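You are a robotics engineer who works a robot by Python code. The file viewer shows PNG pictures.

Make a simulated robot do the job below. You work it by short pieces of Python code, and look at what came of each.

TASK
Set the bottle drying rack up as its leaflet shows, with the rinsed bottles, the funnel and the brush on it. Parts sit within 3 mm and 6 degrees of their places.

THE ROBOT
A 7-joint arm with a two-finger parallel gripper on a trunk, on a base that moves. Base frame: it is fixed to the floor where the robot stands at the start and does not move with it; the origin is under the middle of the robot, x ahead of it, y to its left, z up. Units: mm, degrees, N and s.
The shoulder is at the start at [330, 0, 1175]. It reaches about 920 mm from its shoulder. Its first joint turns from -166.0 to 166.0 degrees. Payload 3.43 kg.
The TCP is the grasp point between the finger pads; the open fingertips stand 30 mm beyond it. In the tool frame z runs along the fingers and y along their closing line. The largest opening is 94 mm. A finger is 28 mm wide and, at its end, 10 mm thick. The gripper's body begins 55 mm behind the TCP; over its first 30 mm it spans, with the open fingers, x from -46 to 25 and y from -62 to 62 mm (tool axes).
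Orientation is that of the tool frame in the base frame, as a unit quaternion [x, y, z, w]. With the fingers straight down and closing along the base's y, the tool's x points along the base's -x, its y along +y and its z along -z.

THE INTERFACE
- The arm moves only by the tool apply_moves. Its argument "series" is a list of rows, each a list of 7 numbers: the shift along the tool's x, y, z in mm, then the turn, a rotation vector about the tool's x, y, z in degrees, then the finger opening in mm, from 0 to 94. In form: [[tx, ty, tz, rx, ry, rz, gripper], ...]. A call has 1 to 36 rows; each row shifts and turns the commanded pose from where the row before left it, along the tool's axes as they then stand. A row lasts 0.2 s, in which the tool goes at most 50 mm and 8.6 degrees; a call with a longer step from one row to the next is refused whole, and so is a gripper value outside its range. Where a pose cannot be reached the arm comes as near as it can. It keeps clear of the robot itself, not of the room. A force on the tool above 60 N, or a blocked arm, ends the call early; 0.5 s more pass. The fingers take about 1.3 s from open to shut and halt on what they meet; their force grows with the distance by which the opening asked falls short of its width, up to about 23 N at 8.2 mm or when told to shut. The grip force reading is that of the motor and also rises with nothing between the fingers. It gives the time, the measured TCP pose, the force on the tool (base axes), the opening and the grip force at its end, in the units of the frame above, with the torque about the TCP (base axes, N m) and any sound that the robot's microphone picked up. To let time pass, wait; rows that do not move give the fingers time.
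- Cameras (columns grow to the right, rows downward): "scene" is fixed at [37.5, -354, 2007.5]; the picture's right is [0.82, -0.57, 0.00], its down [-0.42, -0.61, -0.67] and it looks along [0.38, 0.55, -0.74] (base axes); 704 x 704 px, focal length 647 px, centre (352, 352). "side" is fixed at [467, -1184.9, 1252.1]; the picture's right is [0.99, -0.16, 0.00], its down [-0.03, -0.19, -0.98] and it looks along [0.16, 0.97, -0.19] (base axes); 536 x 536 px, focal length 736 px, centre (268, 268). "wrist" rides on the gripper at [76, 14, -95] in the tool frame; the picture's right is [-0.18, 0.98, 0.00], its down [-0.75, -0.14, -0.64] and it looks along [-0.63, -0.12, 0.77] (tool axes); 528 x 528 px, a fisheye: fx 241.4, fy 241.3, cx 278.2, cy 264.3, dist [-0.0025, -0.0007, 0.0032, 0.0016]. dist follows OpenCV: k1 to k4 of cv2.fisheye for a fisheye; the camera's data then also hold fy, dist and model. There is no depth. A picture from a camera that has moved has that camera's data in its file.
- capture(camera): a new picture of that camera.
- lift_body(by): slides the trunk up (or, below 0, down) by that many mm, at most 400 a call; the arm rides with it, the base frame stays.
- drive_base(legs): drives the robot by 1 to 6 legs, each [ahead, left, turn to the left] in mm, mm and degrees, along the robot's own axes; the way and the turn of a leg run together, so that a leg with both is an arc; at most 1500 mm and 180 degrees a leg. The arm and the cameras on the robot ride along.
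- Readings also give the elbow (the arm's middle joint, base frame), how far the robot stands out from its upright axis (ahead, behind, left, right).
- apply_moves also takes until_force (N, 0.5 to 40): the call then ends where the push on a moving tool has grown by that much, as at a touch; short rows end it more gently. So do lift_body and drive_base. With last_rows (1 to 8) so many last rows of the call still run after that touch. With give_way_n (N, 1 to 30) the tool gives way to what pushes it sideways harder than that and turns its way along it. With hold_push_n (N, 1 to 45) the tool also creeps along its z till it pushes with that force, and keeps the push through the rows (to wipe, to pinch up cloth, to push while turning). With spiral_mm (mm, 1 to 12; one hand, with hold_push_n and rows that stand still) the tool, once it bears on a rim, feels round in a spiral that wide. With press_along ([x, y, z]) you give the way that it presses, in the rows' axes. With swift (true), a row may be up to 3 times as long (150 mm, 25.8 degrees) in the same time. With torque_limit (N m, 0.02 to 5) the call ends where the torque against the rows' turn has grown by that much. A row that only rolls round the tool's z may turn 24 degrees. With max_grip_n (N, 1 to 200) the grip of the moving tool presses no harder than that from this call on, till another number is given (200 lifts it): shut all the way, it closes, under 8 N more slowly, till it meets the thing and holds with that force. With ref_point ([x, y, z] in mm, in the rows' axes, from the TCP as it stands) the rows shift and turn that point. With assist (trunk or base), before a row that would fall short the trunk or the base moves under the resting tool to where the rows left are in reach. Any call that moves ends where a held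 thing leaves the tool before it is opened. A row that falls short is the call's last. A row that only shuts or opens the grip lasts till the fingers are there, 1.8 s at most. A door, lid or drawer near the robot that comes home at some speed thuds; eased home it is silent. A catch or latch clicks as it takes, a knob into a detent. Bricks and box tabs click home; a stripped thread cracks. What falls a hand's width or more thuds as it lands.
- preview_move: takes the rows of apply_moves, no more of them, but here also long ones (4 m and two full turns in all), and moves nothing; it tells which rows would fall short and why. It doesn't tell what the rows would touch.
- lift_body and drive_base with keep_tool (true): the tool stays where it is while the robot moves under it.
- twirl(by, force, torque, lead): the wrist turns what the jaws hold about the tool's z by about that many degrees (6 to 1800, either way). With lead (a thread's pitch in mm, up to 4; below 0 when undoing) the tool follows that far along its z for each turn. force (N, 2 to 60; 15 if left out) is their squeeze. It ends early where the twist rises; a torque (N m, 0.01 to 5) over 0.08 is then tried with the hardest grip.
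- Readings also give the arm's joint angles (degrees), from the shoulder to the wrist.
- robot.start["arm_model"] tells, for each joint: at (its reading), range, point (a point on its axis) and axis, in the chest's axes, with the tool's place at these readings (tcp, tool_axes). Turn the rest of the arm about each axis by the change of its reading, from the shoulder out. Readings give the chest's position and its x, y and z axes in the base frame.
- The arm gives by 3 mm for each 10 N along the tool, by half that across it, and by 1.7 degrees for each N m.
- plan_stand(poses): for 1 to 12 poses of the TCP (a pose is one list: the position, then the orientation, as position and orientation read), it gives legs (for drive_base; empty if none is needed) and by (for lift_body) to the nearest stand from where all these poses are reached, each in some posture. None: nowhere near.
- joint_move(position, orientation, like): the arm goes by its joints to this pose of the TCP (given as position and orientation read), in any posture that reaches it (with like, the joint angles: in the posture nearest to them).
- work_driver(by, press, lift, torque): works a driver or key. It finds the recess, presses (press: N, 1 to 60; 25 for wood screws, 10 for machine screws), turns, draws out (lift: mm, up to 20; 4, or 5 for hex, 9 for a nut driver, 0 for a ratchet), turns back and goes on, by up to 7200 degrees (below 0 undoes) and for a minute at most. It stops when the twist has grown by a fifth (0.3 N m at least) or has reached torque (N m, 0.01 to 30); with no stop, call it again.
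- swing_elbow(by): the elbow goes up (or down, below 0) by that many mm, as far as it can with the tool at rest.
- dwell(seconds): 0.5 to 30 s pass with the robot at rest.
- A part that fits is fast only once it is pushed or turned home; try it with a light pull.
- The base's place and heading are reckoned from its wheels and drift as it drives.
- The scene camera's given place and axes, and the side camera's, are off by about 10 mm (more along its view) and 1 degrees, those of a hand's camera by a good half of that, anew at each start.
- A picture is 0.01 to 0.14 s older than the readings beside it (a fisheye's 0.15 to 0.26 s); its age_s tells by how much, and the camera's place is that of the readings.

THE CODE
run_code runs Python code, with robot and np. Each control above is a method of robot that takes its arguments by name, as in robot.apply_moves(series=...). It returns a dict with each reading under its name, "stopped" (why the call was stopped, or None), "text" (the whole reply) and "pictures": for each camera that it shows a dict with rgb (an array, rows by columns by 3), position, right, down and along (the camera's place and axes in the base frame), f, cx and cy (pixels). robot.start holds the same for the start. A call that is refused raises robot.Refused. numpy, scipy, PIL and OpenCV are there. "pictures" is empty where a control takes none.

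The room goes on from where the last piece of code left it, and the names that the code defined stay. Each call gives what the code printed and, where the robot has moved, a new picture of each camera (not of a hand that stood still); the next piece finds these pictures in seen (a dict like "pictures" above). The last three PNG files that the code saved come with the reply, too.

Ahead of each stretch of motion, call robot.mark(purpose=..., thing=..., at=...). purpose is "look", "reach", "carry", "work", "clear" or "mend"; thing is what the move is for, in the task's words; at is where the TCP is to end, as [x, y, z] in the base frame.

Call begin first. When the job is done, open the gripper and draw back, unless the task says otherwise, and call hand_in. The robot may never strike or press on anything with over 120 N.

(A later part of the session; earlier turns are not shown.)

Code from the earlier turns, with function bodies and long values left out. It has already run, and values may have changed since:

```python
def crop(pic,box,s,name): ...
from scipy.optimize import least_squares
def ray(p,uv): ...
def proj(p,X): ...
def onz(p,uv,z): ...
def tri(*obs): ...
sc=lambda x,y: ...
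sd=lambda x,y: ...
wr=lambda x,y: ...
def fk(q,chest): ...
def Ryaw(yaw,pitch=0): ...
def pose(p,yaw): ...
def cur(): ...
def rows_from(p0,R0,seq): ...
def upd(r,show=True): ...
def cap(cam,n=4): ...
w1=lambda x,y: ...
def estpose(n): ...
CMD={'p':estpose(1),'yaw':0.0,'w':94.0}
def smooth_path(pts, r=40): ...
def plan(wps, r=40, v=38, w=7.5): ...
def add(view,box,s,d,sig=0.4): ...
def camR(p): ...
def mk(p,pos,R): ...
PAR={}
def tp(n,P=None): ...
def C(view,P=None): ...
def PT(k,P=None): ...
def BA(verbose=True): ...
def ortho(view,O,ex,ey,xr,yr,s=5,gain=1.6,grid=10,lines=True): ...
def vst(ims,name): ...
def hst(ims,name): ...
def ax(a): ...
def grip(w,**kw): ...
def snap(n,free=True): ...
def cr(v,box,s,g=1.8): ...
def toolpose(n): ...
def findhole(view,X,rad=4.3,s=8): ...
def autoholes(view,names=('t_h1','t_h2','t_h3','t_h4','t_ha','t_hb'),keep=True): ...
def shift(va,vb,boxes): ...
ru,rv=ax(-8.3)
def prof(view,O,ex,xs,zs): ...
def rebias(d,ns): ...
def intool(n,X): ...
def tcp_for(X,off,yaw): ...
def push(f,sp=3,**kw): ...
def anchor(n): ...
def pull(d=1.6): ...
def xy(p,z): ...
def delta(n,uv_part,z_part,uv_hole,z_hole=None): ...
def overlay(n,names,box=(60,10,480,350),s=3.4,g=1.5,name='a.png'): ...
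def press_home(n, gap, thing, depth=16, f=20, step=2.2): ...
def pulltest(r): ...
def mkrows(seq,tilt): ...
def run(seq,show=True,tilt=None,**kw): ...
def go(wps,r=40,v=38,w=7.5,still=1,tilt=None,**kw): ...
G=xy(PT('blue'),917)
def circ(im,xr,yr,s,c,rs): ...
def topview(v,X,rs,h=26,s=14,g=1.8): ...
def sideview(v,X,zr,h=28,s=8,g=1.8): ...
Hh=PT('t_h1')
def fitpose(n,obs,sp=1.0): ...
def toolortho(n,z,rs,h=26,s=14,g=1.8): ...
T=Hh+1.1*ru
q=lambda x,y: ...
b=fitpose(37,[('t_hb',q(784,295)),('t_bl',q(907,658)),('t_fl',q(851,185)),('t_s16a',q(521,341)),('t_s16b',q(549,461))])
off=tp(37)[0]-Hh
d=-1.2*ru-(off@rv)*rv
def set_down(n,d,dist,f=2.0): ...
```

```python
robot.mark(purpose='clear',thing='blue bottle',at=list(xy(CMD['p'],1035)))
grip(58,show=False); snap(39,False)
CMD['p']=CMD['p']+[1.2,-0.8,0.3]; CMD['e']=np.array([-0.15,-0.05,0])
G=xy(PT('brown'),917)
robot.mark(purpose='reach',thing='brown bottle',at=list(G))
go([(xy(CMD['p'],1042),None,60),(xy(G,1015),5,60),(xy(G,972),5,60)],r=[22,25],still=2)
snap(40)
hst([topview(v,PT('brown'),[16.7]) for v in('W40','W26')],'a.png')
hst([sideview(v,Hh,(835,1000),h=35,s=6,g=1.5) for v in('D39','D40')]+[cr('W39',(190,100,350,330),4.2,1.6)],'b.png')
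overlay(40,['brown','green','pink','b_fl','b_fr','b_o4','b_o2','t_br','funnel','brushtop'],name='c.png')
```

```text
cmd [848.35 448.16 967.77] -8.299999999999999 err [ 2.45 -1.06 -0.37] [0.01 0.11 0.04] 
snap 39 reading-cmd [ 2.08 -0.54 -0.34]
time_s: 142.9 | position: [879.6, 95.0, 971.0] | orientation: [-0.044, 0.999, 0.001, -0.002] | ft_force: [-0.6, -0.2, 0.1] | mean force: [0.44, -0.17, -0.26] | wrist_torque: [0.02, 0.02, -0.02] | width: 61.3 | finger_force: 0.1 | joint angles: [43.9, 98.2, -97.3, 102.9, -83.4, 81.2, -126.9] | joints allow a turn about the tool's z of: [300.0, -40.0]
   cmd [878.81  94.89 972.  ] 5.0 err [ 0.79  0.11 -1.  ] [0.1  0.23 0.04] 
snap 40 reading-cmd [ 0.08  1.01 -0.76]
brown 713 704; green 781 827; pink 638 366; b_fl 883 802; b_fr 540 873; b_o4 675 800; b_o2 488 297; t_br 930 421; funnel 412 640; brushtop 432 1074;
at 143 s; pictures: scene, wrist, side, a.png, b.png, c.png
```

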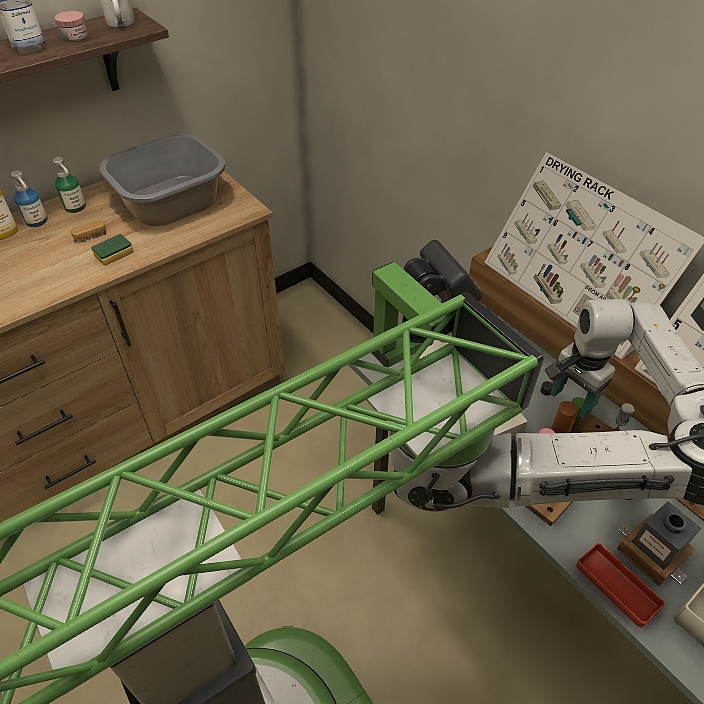

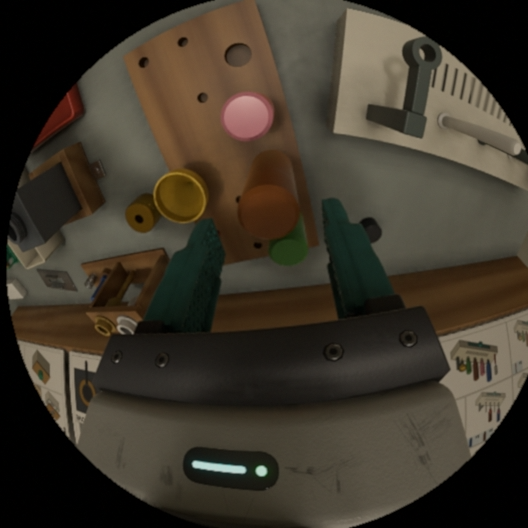

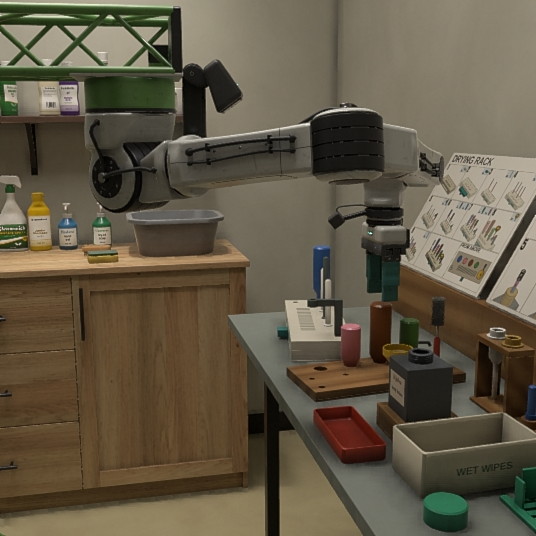

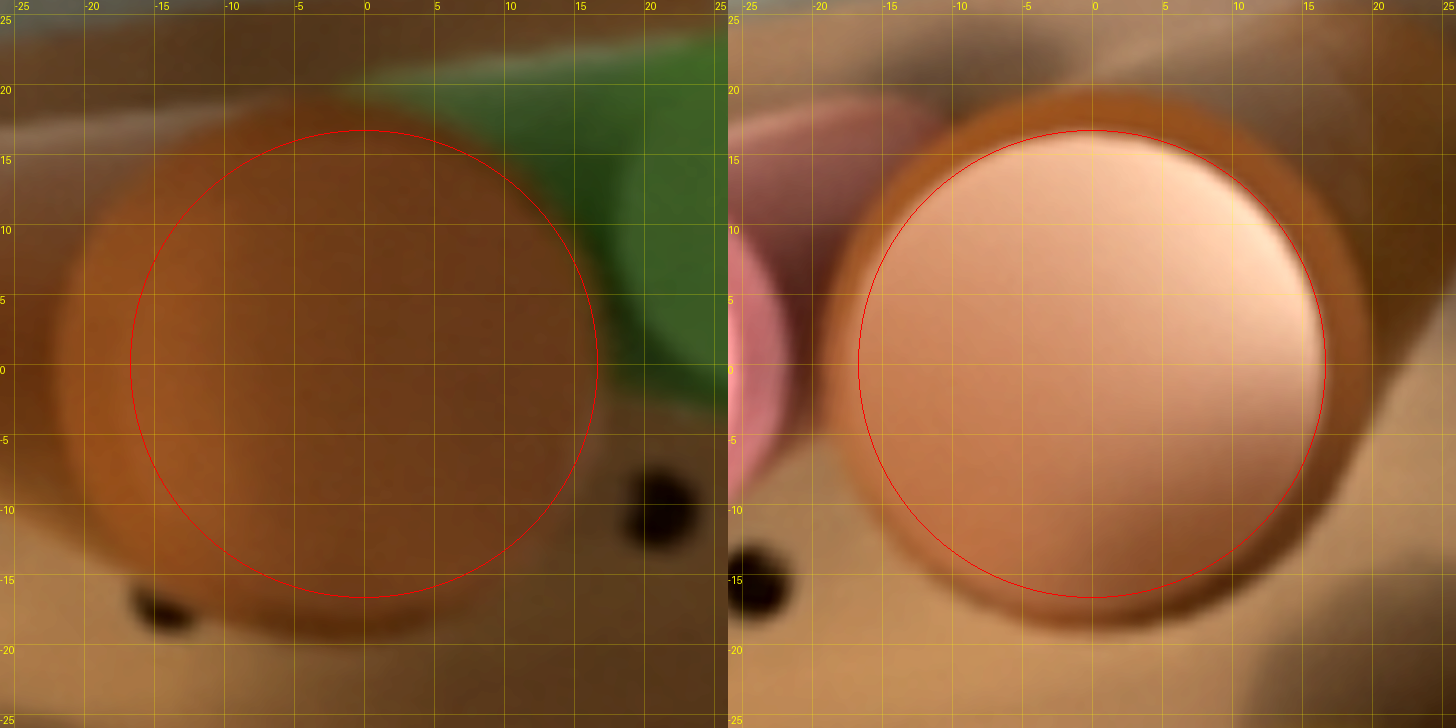

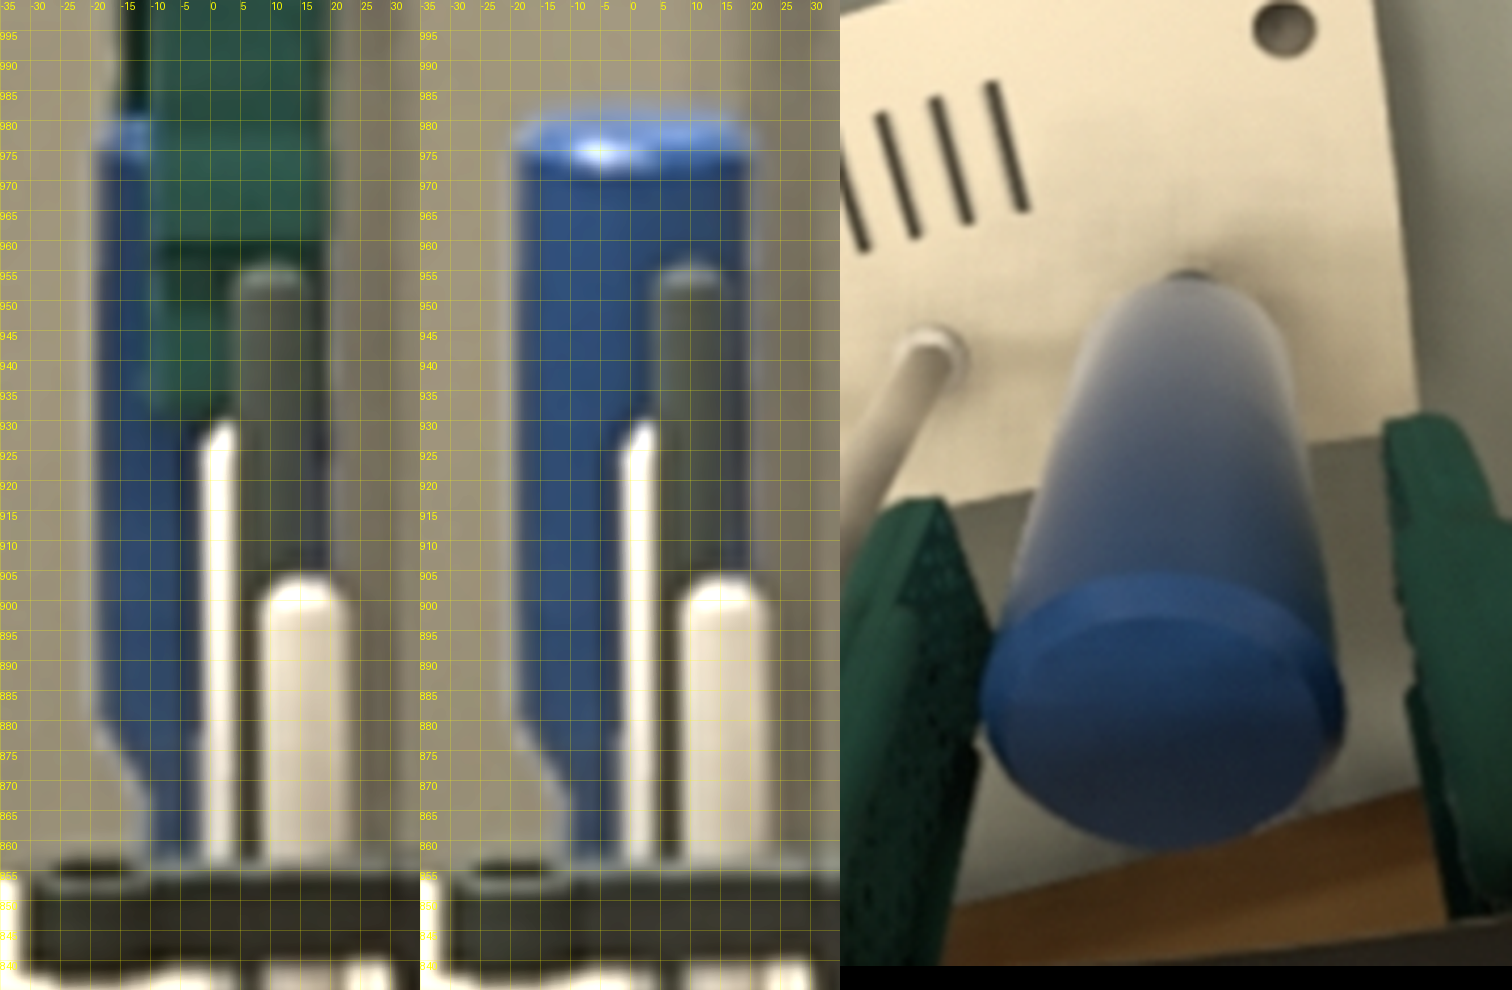

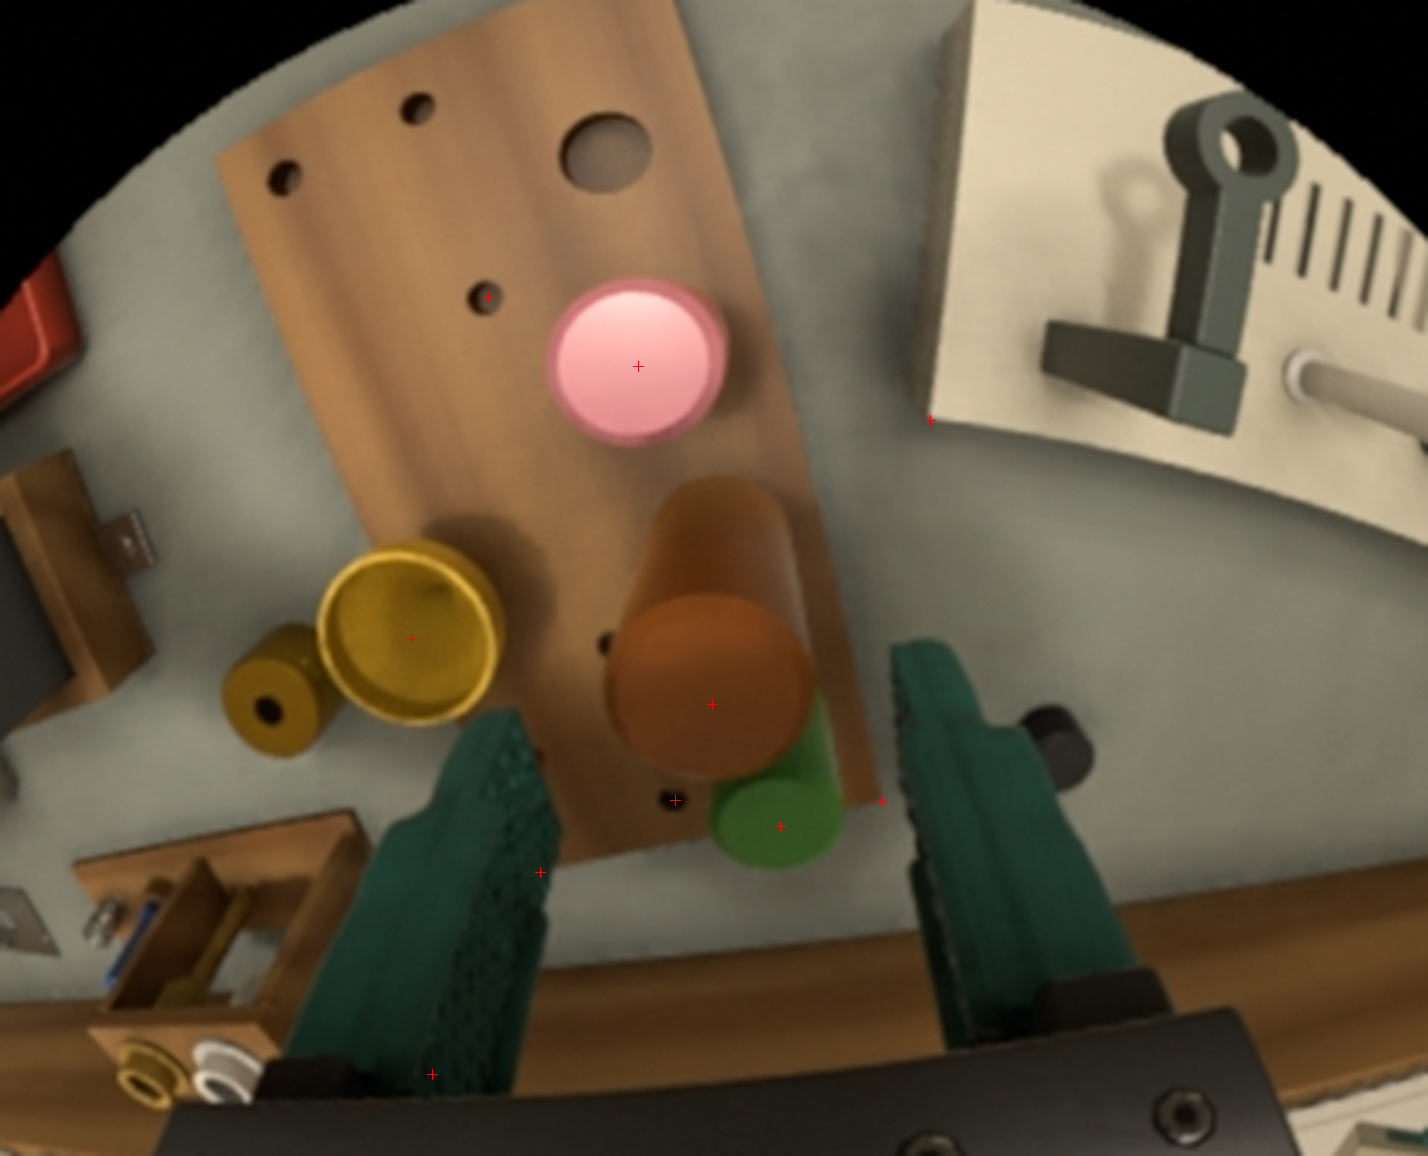

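```python
add('W40',(60,10),3.4,dict(t_br=(930,419),b_nr=(215,161,.6),b_fl=(881,801,.6),b_o1=(417,109),b_o2=(485,298),b_o4=(673,800),pink=(633,364),green=(777,824,.6),ring2=(1249,149),post2=(1208,390,.5)))
CMD['p']=CMD['p']+[0.7,1.0,-0.4]
go([(G,5,60)],v=28,still=0,show=False)
grip(0); snap(41)
Hh=PT('t_h3')
robot.mark(purpose='carry',thing='brown bottle',at=list(xy(Hh,968)))
go([(xy(G,1075),None,0),(xy(Hh*0.55+G*0.45,1113),-3,0),(xy(Hh,1111),-8.3,0)],r=[40,60],v=36,still=2)
snap(42)
hst([toolortho(42,-10.3,[16.7]),toolortho(42,85.5,[19.8])],'a.png')
sideview('D42',Hh,(940,1100),h=35,s=7,g=1.5).save('b.png')
cr('W42',(130,50,400,300),5,1.4).save('c.png')
```

```text
cmd [878.81  94.89 917.  ] 5.0 err [-0.91 -1.19 -0.7 ] [0.1  0.23 0.04] 
time_s: 145.5 | position: [877.7, 94.2, 916.5] | orientation: [-0.043, 0.999, 0.001, -0.002] | ft_force: [-0.7, -0.2, 1.5] | mean force: [0.04, 0.18, 0.61] | wrist_torque: [-0.02, 0.03, 0.01] | width: 39.3 | finger_force: 22.0 | joint angles: [43.2, 93.9, -102.1, 102.5, -88.6, 77.5, -126.1] | joints allow a turn about the tool's z of: [300.0, -40.0]
   cmd [878.81  94.89 917.  ] 5.0 err [-1.11 -0.69 -0.5 ] [ 0.1   0.23 -0.07] 
snap 41 reading-cmd [-0.93  0.09 -0.16]
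time_s: 148.6 | position: [829.8, 324.6, 1112.2] | orientation: [0.07, 0.998, -0.001, 0.0] | ft_force: [0.0, 0.3, 0.1] | mean force: [0.15, 0.25, -0.52] | wrist_torque: [0.0, -0.01, -0.03] | width: 39.3 | finger_force: 22.8 | joint angles: [11.9, 110.3, -90.0, 89.4, -69.7, 90.2, -94.4] | joints allow a turn about the tool's z of: [100.0, -80.0]
   cmd [ 830.85  328.61 1111.  ] -8.3 err [-1.05 -4.01  1.2 ] [-0.11  0.01  0.28] 
snap 42 reading-cmd [-0.68 -3.59  0.92]
at 149 s; pictures: scene, wrist, side, a.png, b.png, c.png
```

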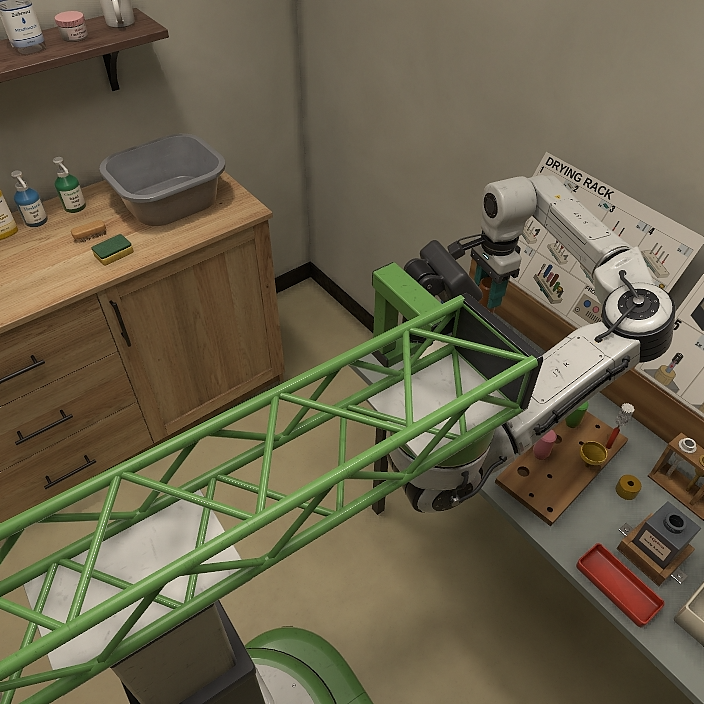

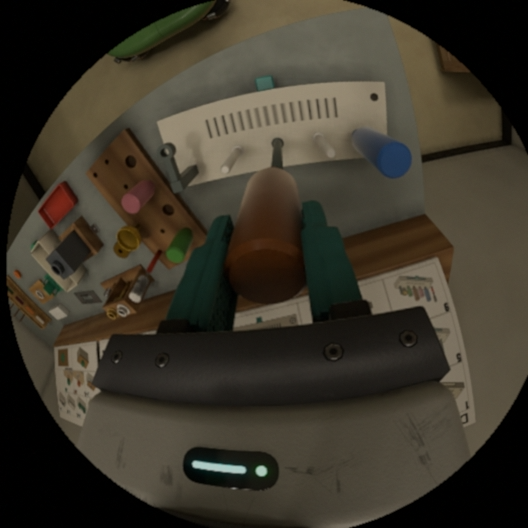

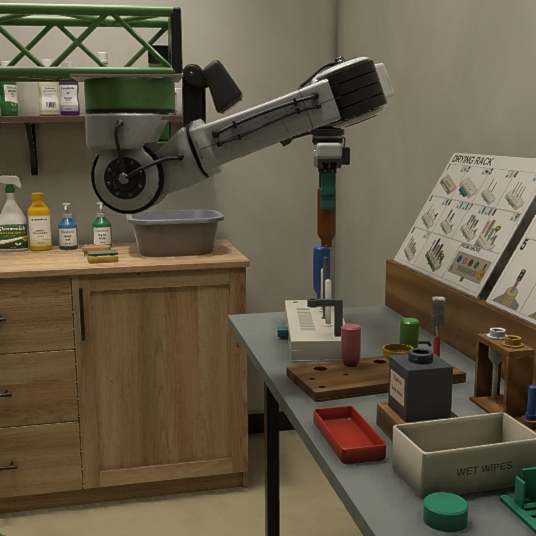

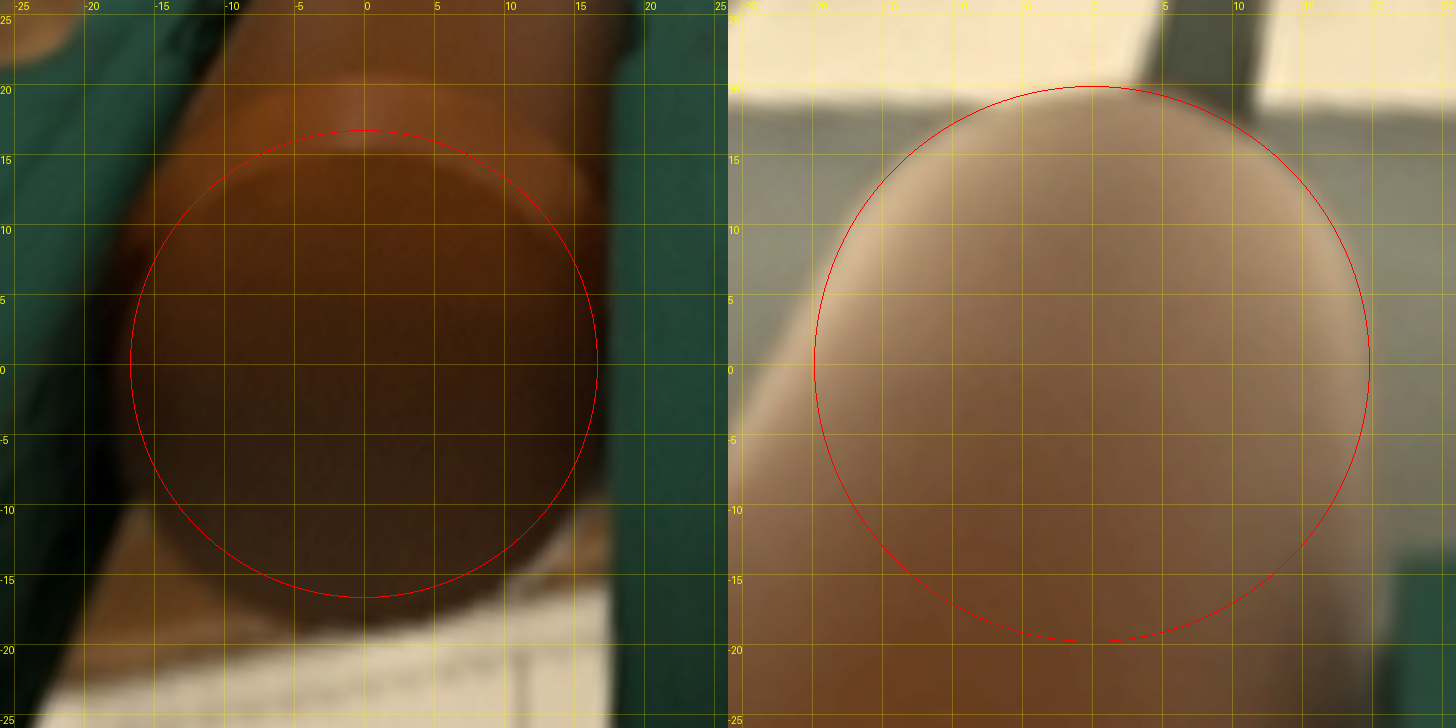

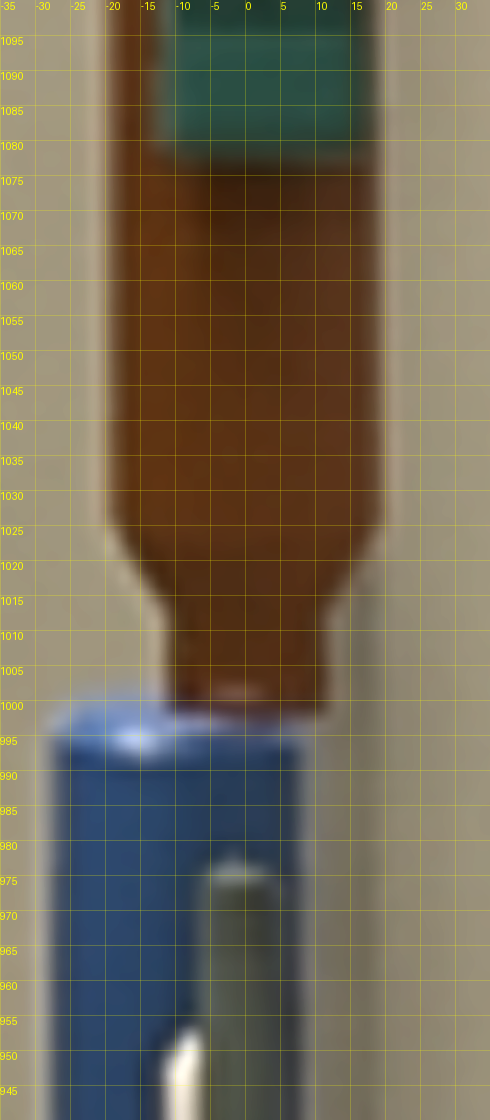

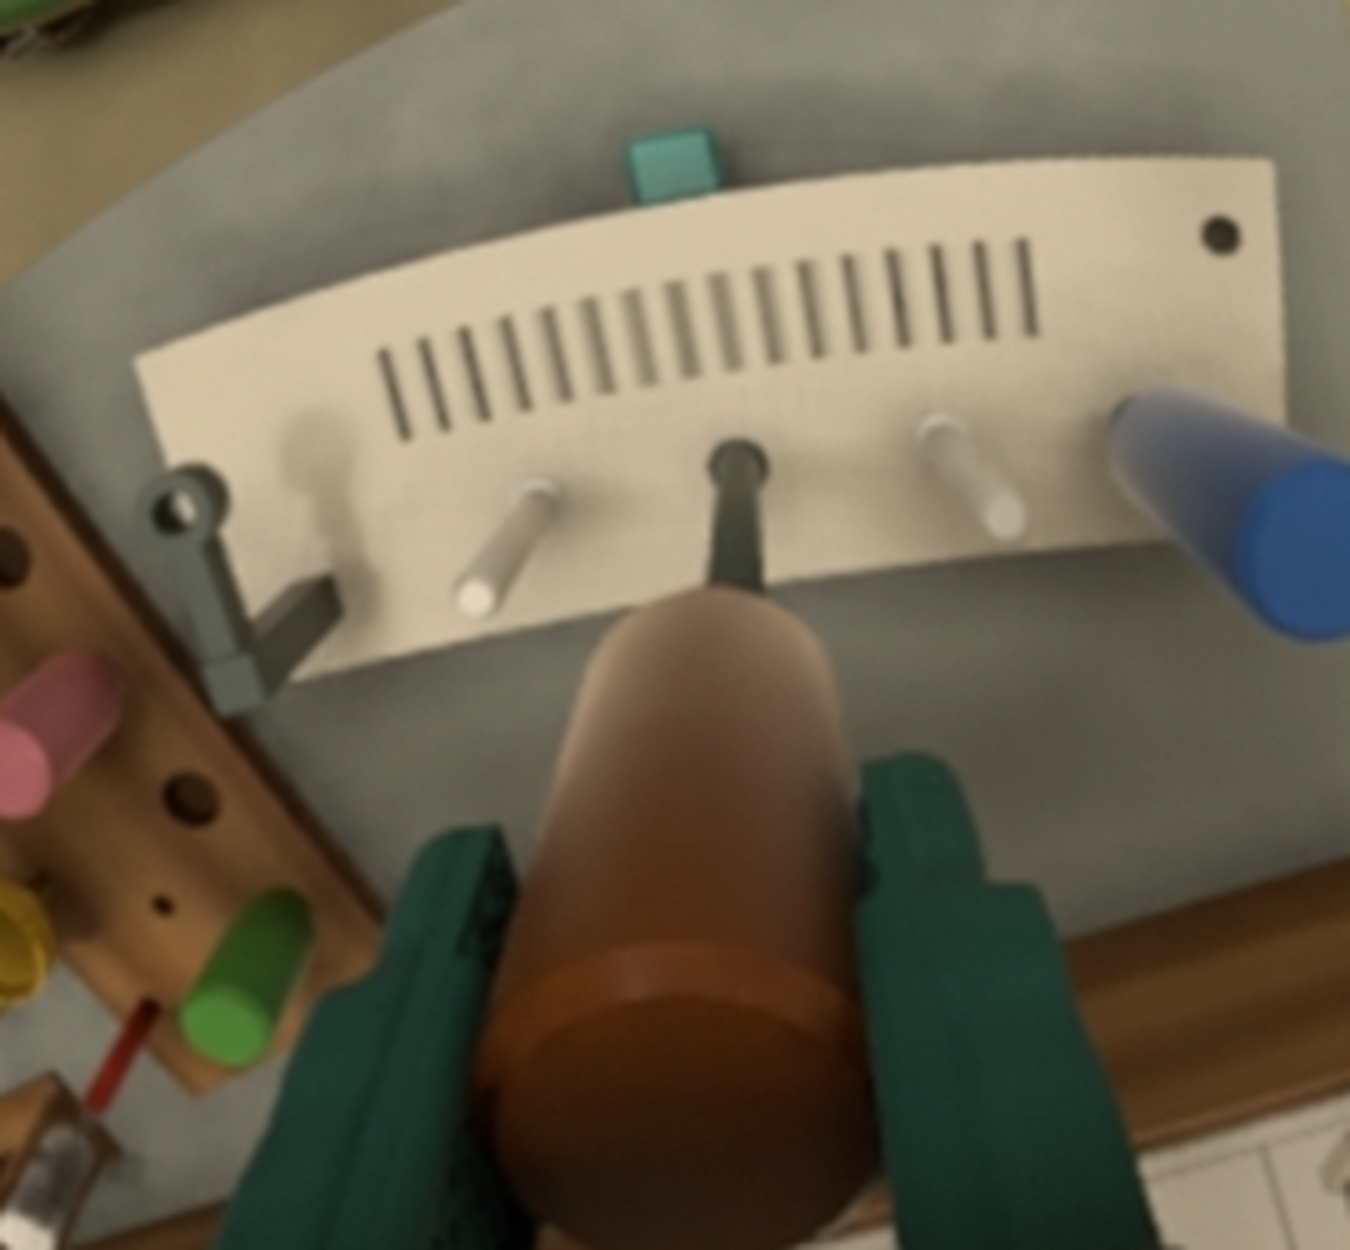

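```python
q=lambda x,y:(130+x/5,50+y/5)
b=fitpose(42,[(PT('t_h3')+[0,0,1.5],q(738,466)),('t_hb',q(1221,235)),('t_fl',q(1274,158)),('t_fr',q(133,360)),('t_s16a',q(1023,238)),('t_s16b',q(1033,337)),('t_s1a',q(382,348)),('t_s1b',q(406,441))])
CMD['p']=CMD['p']+b*[0.5,0.8,0]
T=Hh-0.7*ru
go([(xy(T,1098),None,0),(xy(T,981),None,0)],r=8,v=24,still=2)
snap(43)
sideview('D43',Hh,(835,1000),h=35,s=7,g=1.5).save('b.png')
cr('W43',(100,30,460,330),4,1.4).save('c.png')
autoholes('W43',('t_hb',),keep=False)
```

```text
res px [-0.01  0.34  0.25 -0.17 -0.27 -0.12 -0.   -0.27 -0.15 -0.19  0.1  -0.13 -0.11  0.41  0.08  0.07] bias [-0.61 -2.68  0.61]
time_s: 150.8 | position: [829.3, 327.2, 979.5] | orientation: [0.073, 0.997, -0.001, -0.001] | ft_force: [-0.1, -0.4, -0.6] | mean force: [0.21, -0.12, -0.5] | wrist_torque: [-0.02, -0.03, 0.03] | width: 39.3 | finger_force: 23.2 | joint angles: [10.5, 100.1, -99.1, 93.1, -80.2, 80.5, -90.5] | joints allow a turn about the tool's z of: [270.0, -80.0]
   cmd [830.16 328.71 981.  ] -8.3 err [-0.86 -1.51 -1.5 ] [-0.11  0.12 -0.08] 
snap 43 reading-cmd [-1.15  0.09 -1.15]
W43 t_hb [ 0.83 -0.25  0.  ] dia 12.5
at 151 s; pictures: scene, wrist, side, b.png, c.png
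```

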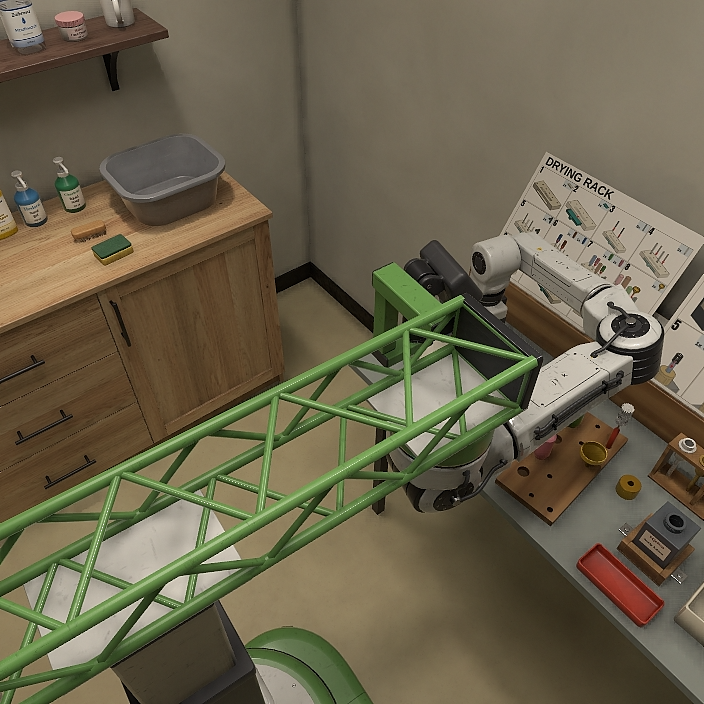

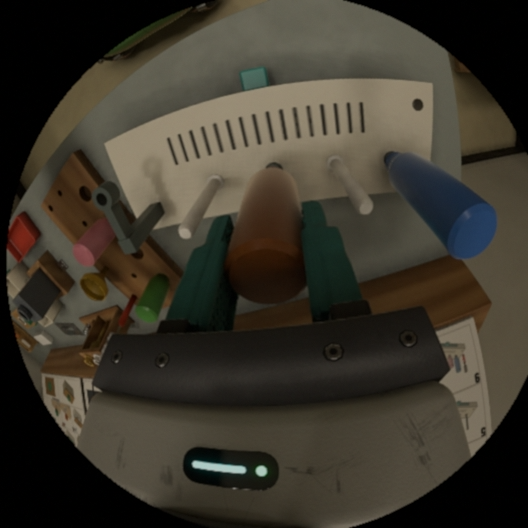

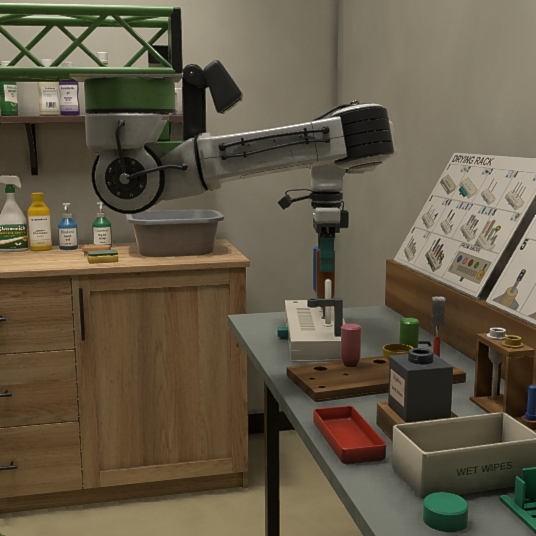

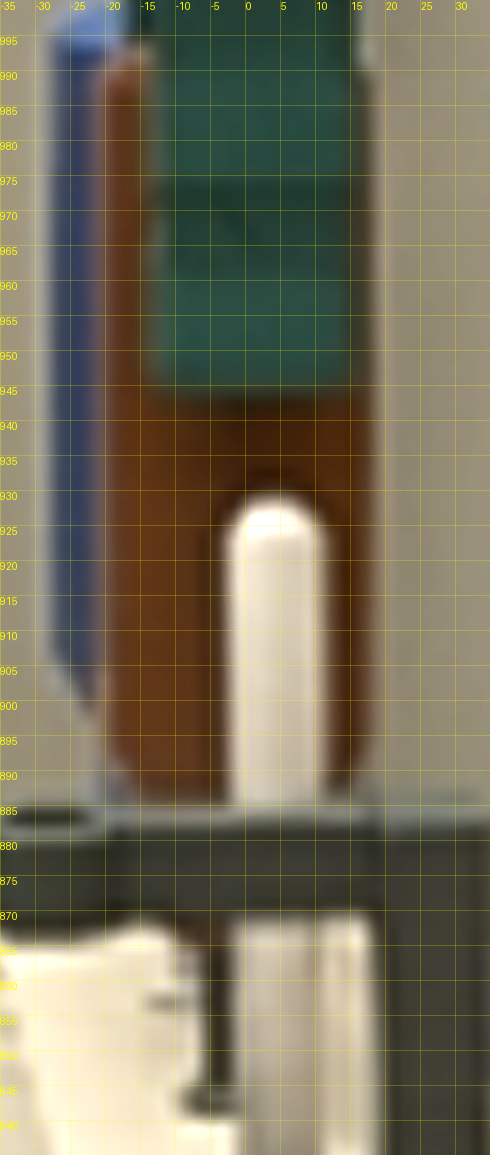

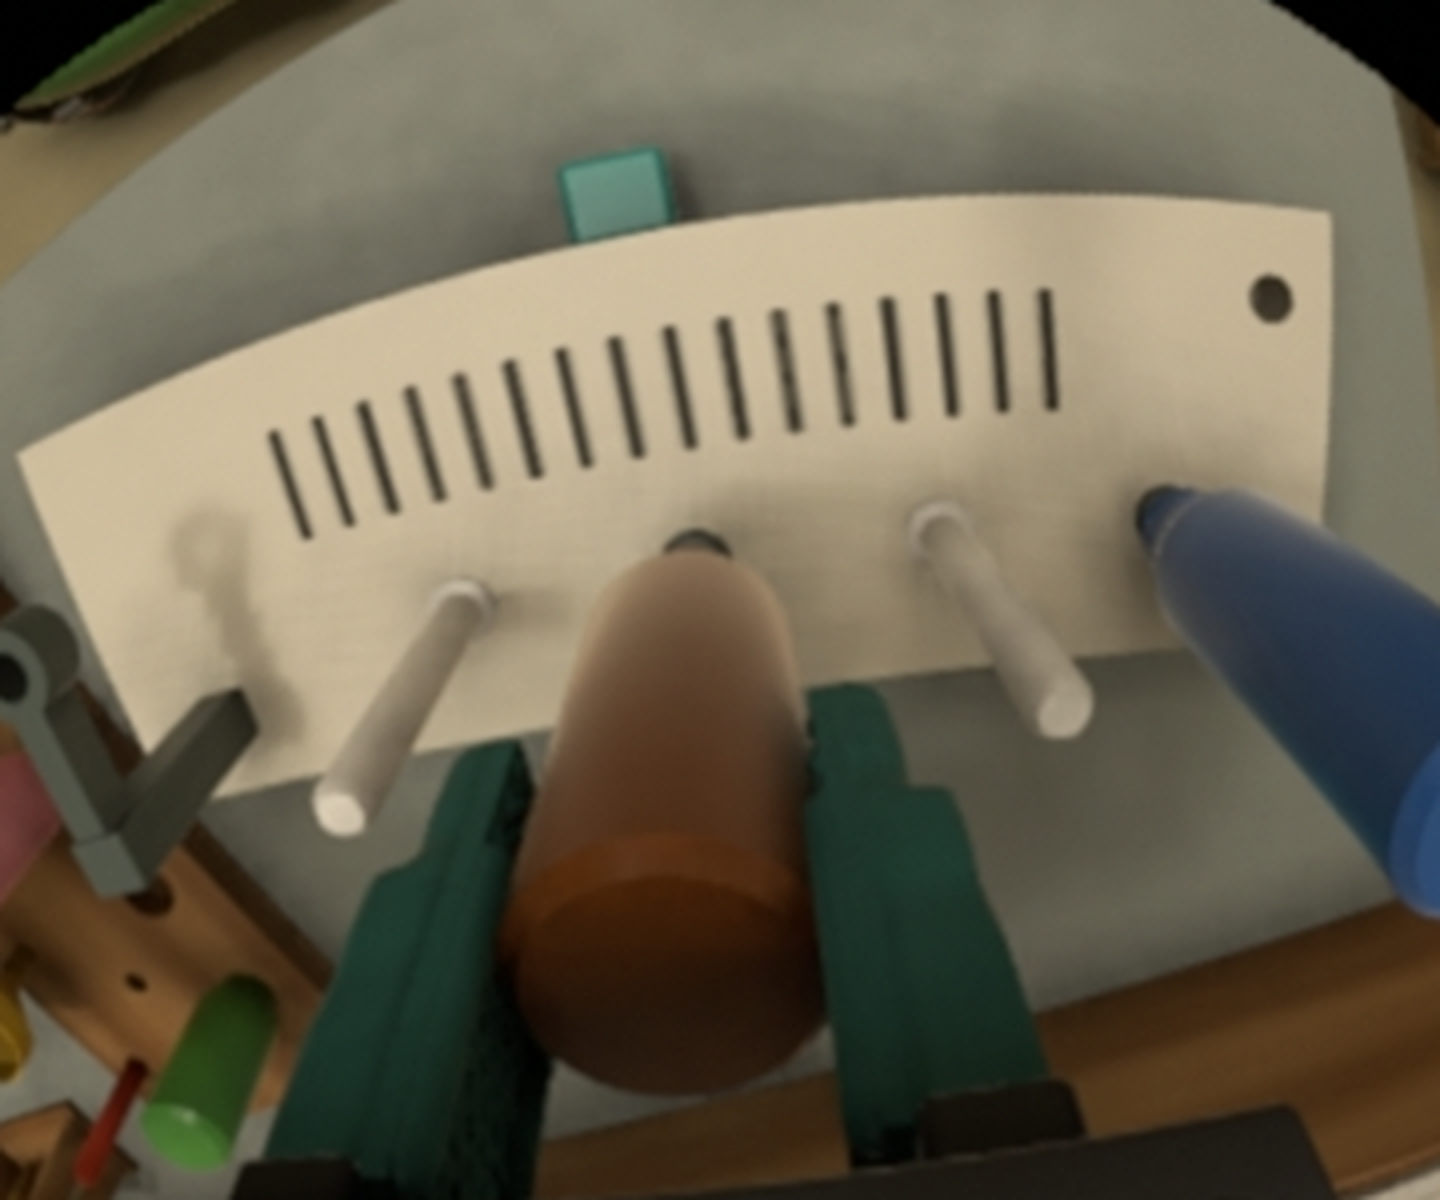

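```python
q=lambda x,y:(100+x/4,30+y/4)
b=fitpose(43,[('t_hb',q(1271,298)),('t_fr',q(17,455)),('t_fl',q(1332,212)),('t_s16a',q(1045,289)),('t_s16b',q(1052,410)),('t_s1a',q(273,431)),('t_s1b',q(308,540))])
off=tp(43)[0]-Hh; print(off@ru,off@rv)
d=0.9*ru-(off@rv)*rv
r=set_down(44,d,13)
assert r['stopped'] and abs(cur()[0][2]-966.5)<3
robot.mark(purpose='clear',thing='brown bottle',at=list(xy(CMD['p'],1035)))
grip(58,show=False); snap(45,False)
CMD['p']=CMD['p']+b*[0.7,0.7,0]
G=xy(PT('pink'),885)
robot.mark(purpose='reach',thing='pink bottle',at=list(G))
go([(xy(CMD['p'],1018),None,58),(xy(CMD['p'],1040),-12,58),(xy(G,985),-98.3,56),(xy(G,938),-98.3,56)],r=[5,20,25],still=2)
snap(46)
hst([topview(v,PT('pink'),[14.9]) for v in('W46','W40')],'a.png')
hst([sideview(v,Hh,(835,1000),h=35,s=6,g=1.5) for v in('D45','D46')]+[cr('W45',(190,100,350,330),4.2,1.6)],'b.png')
```

```text
res px [ 0.31 -0.25  0.21  0.11 -0.49 -0.55 -0.04 -0.23  0.41  0.1  -0.06  0.82  0.12  0.07] bias [-0.02 -0.05 -0.29]
-0.7177262769586703 0.0502926887429303
time_s: 153.2 | position: [830.5, 328.8, 967.7] | orientation: [0.073, 0.997, -0.001, -0.001] | ft_force: [-0.9, -0.7, 1.1] | wrist_torque: [0.04, 0.01, 0.0] | width: 39.3 | finger_force: 23.2 | joint angles: [10.2, 99.0, -100.1, 92.9, -81.3, 79.6, -90.4] | joints allow a turn about the tool's z of: [270.0, -80.0] | stopped in row 9: the force on the tool changed by as much as was asked; the commanded pose now lies on the row's line, as far along as the tool got
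   cmd [831.05 328.63 960.  ] -8.3 err [-0.55  0.17  7.7 ] [-0.11  0.12 -0.08] stopped in row 9: the force on the tool changed by as much as was asked; the commanded pose now lies on the row's line, as far along as the tool got
snap 44 reading-cmd [-0.35  1.17  6.85]
went down 12.227384573818654
   cmd [831.05 328.63 967.27] -8.3 err [-1.25  0.97 -0.27] [-0.11  0.12 -0.08] 
snap 45 reading-cmd [-1.75  1.07 -0.53]
time_s: 158.3 | position: [819.7, 86.2, 938.0] | orientation: [0.757, 0.654, 0.001, -0.002] | ft_force: [0.7, -0.4, 0.9] | mean force: [0.42, 0.16, 0.07] | wrist_torque: [-0.02, 0.0, -0.02] | width: 55.2 | finger_force: 0.0 | joint angles: [47.0, 104.0, -106.5, 115.2, -83.6, 69.1, -16.5] | joints allow a turn about the tool's z of: [190.0, -150.0]
   cmd [819.3   85.11 938.  ] -98.3 err [ 0.4   1.09 -0.  ] [ 0.25  0.06 -0.05] 
snap 46 reading-cmd [-0.5   1.39 -1.34]
at 158 s; pictures: scene, wrist, side, a.png, b.png
```

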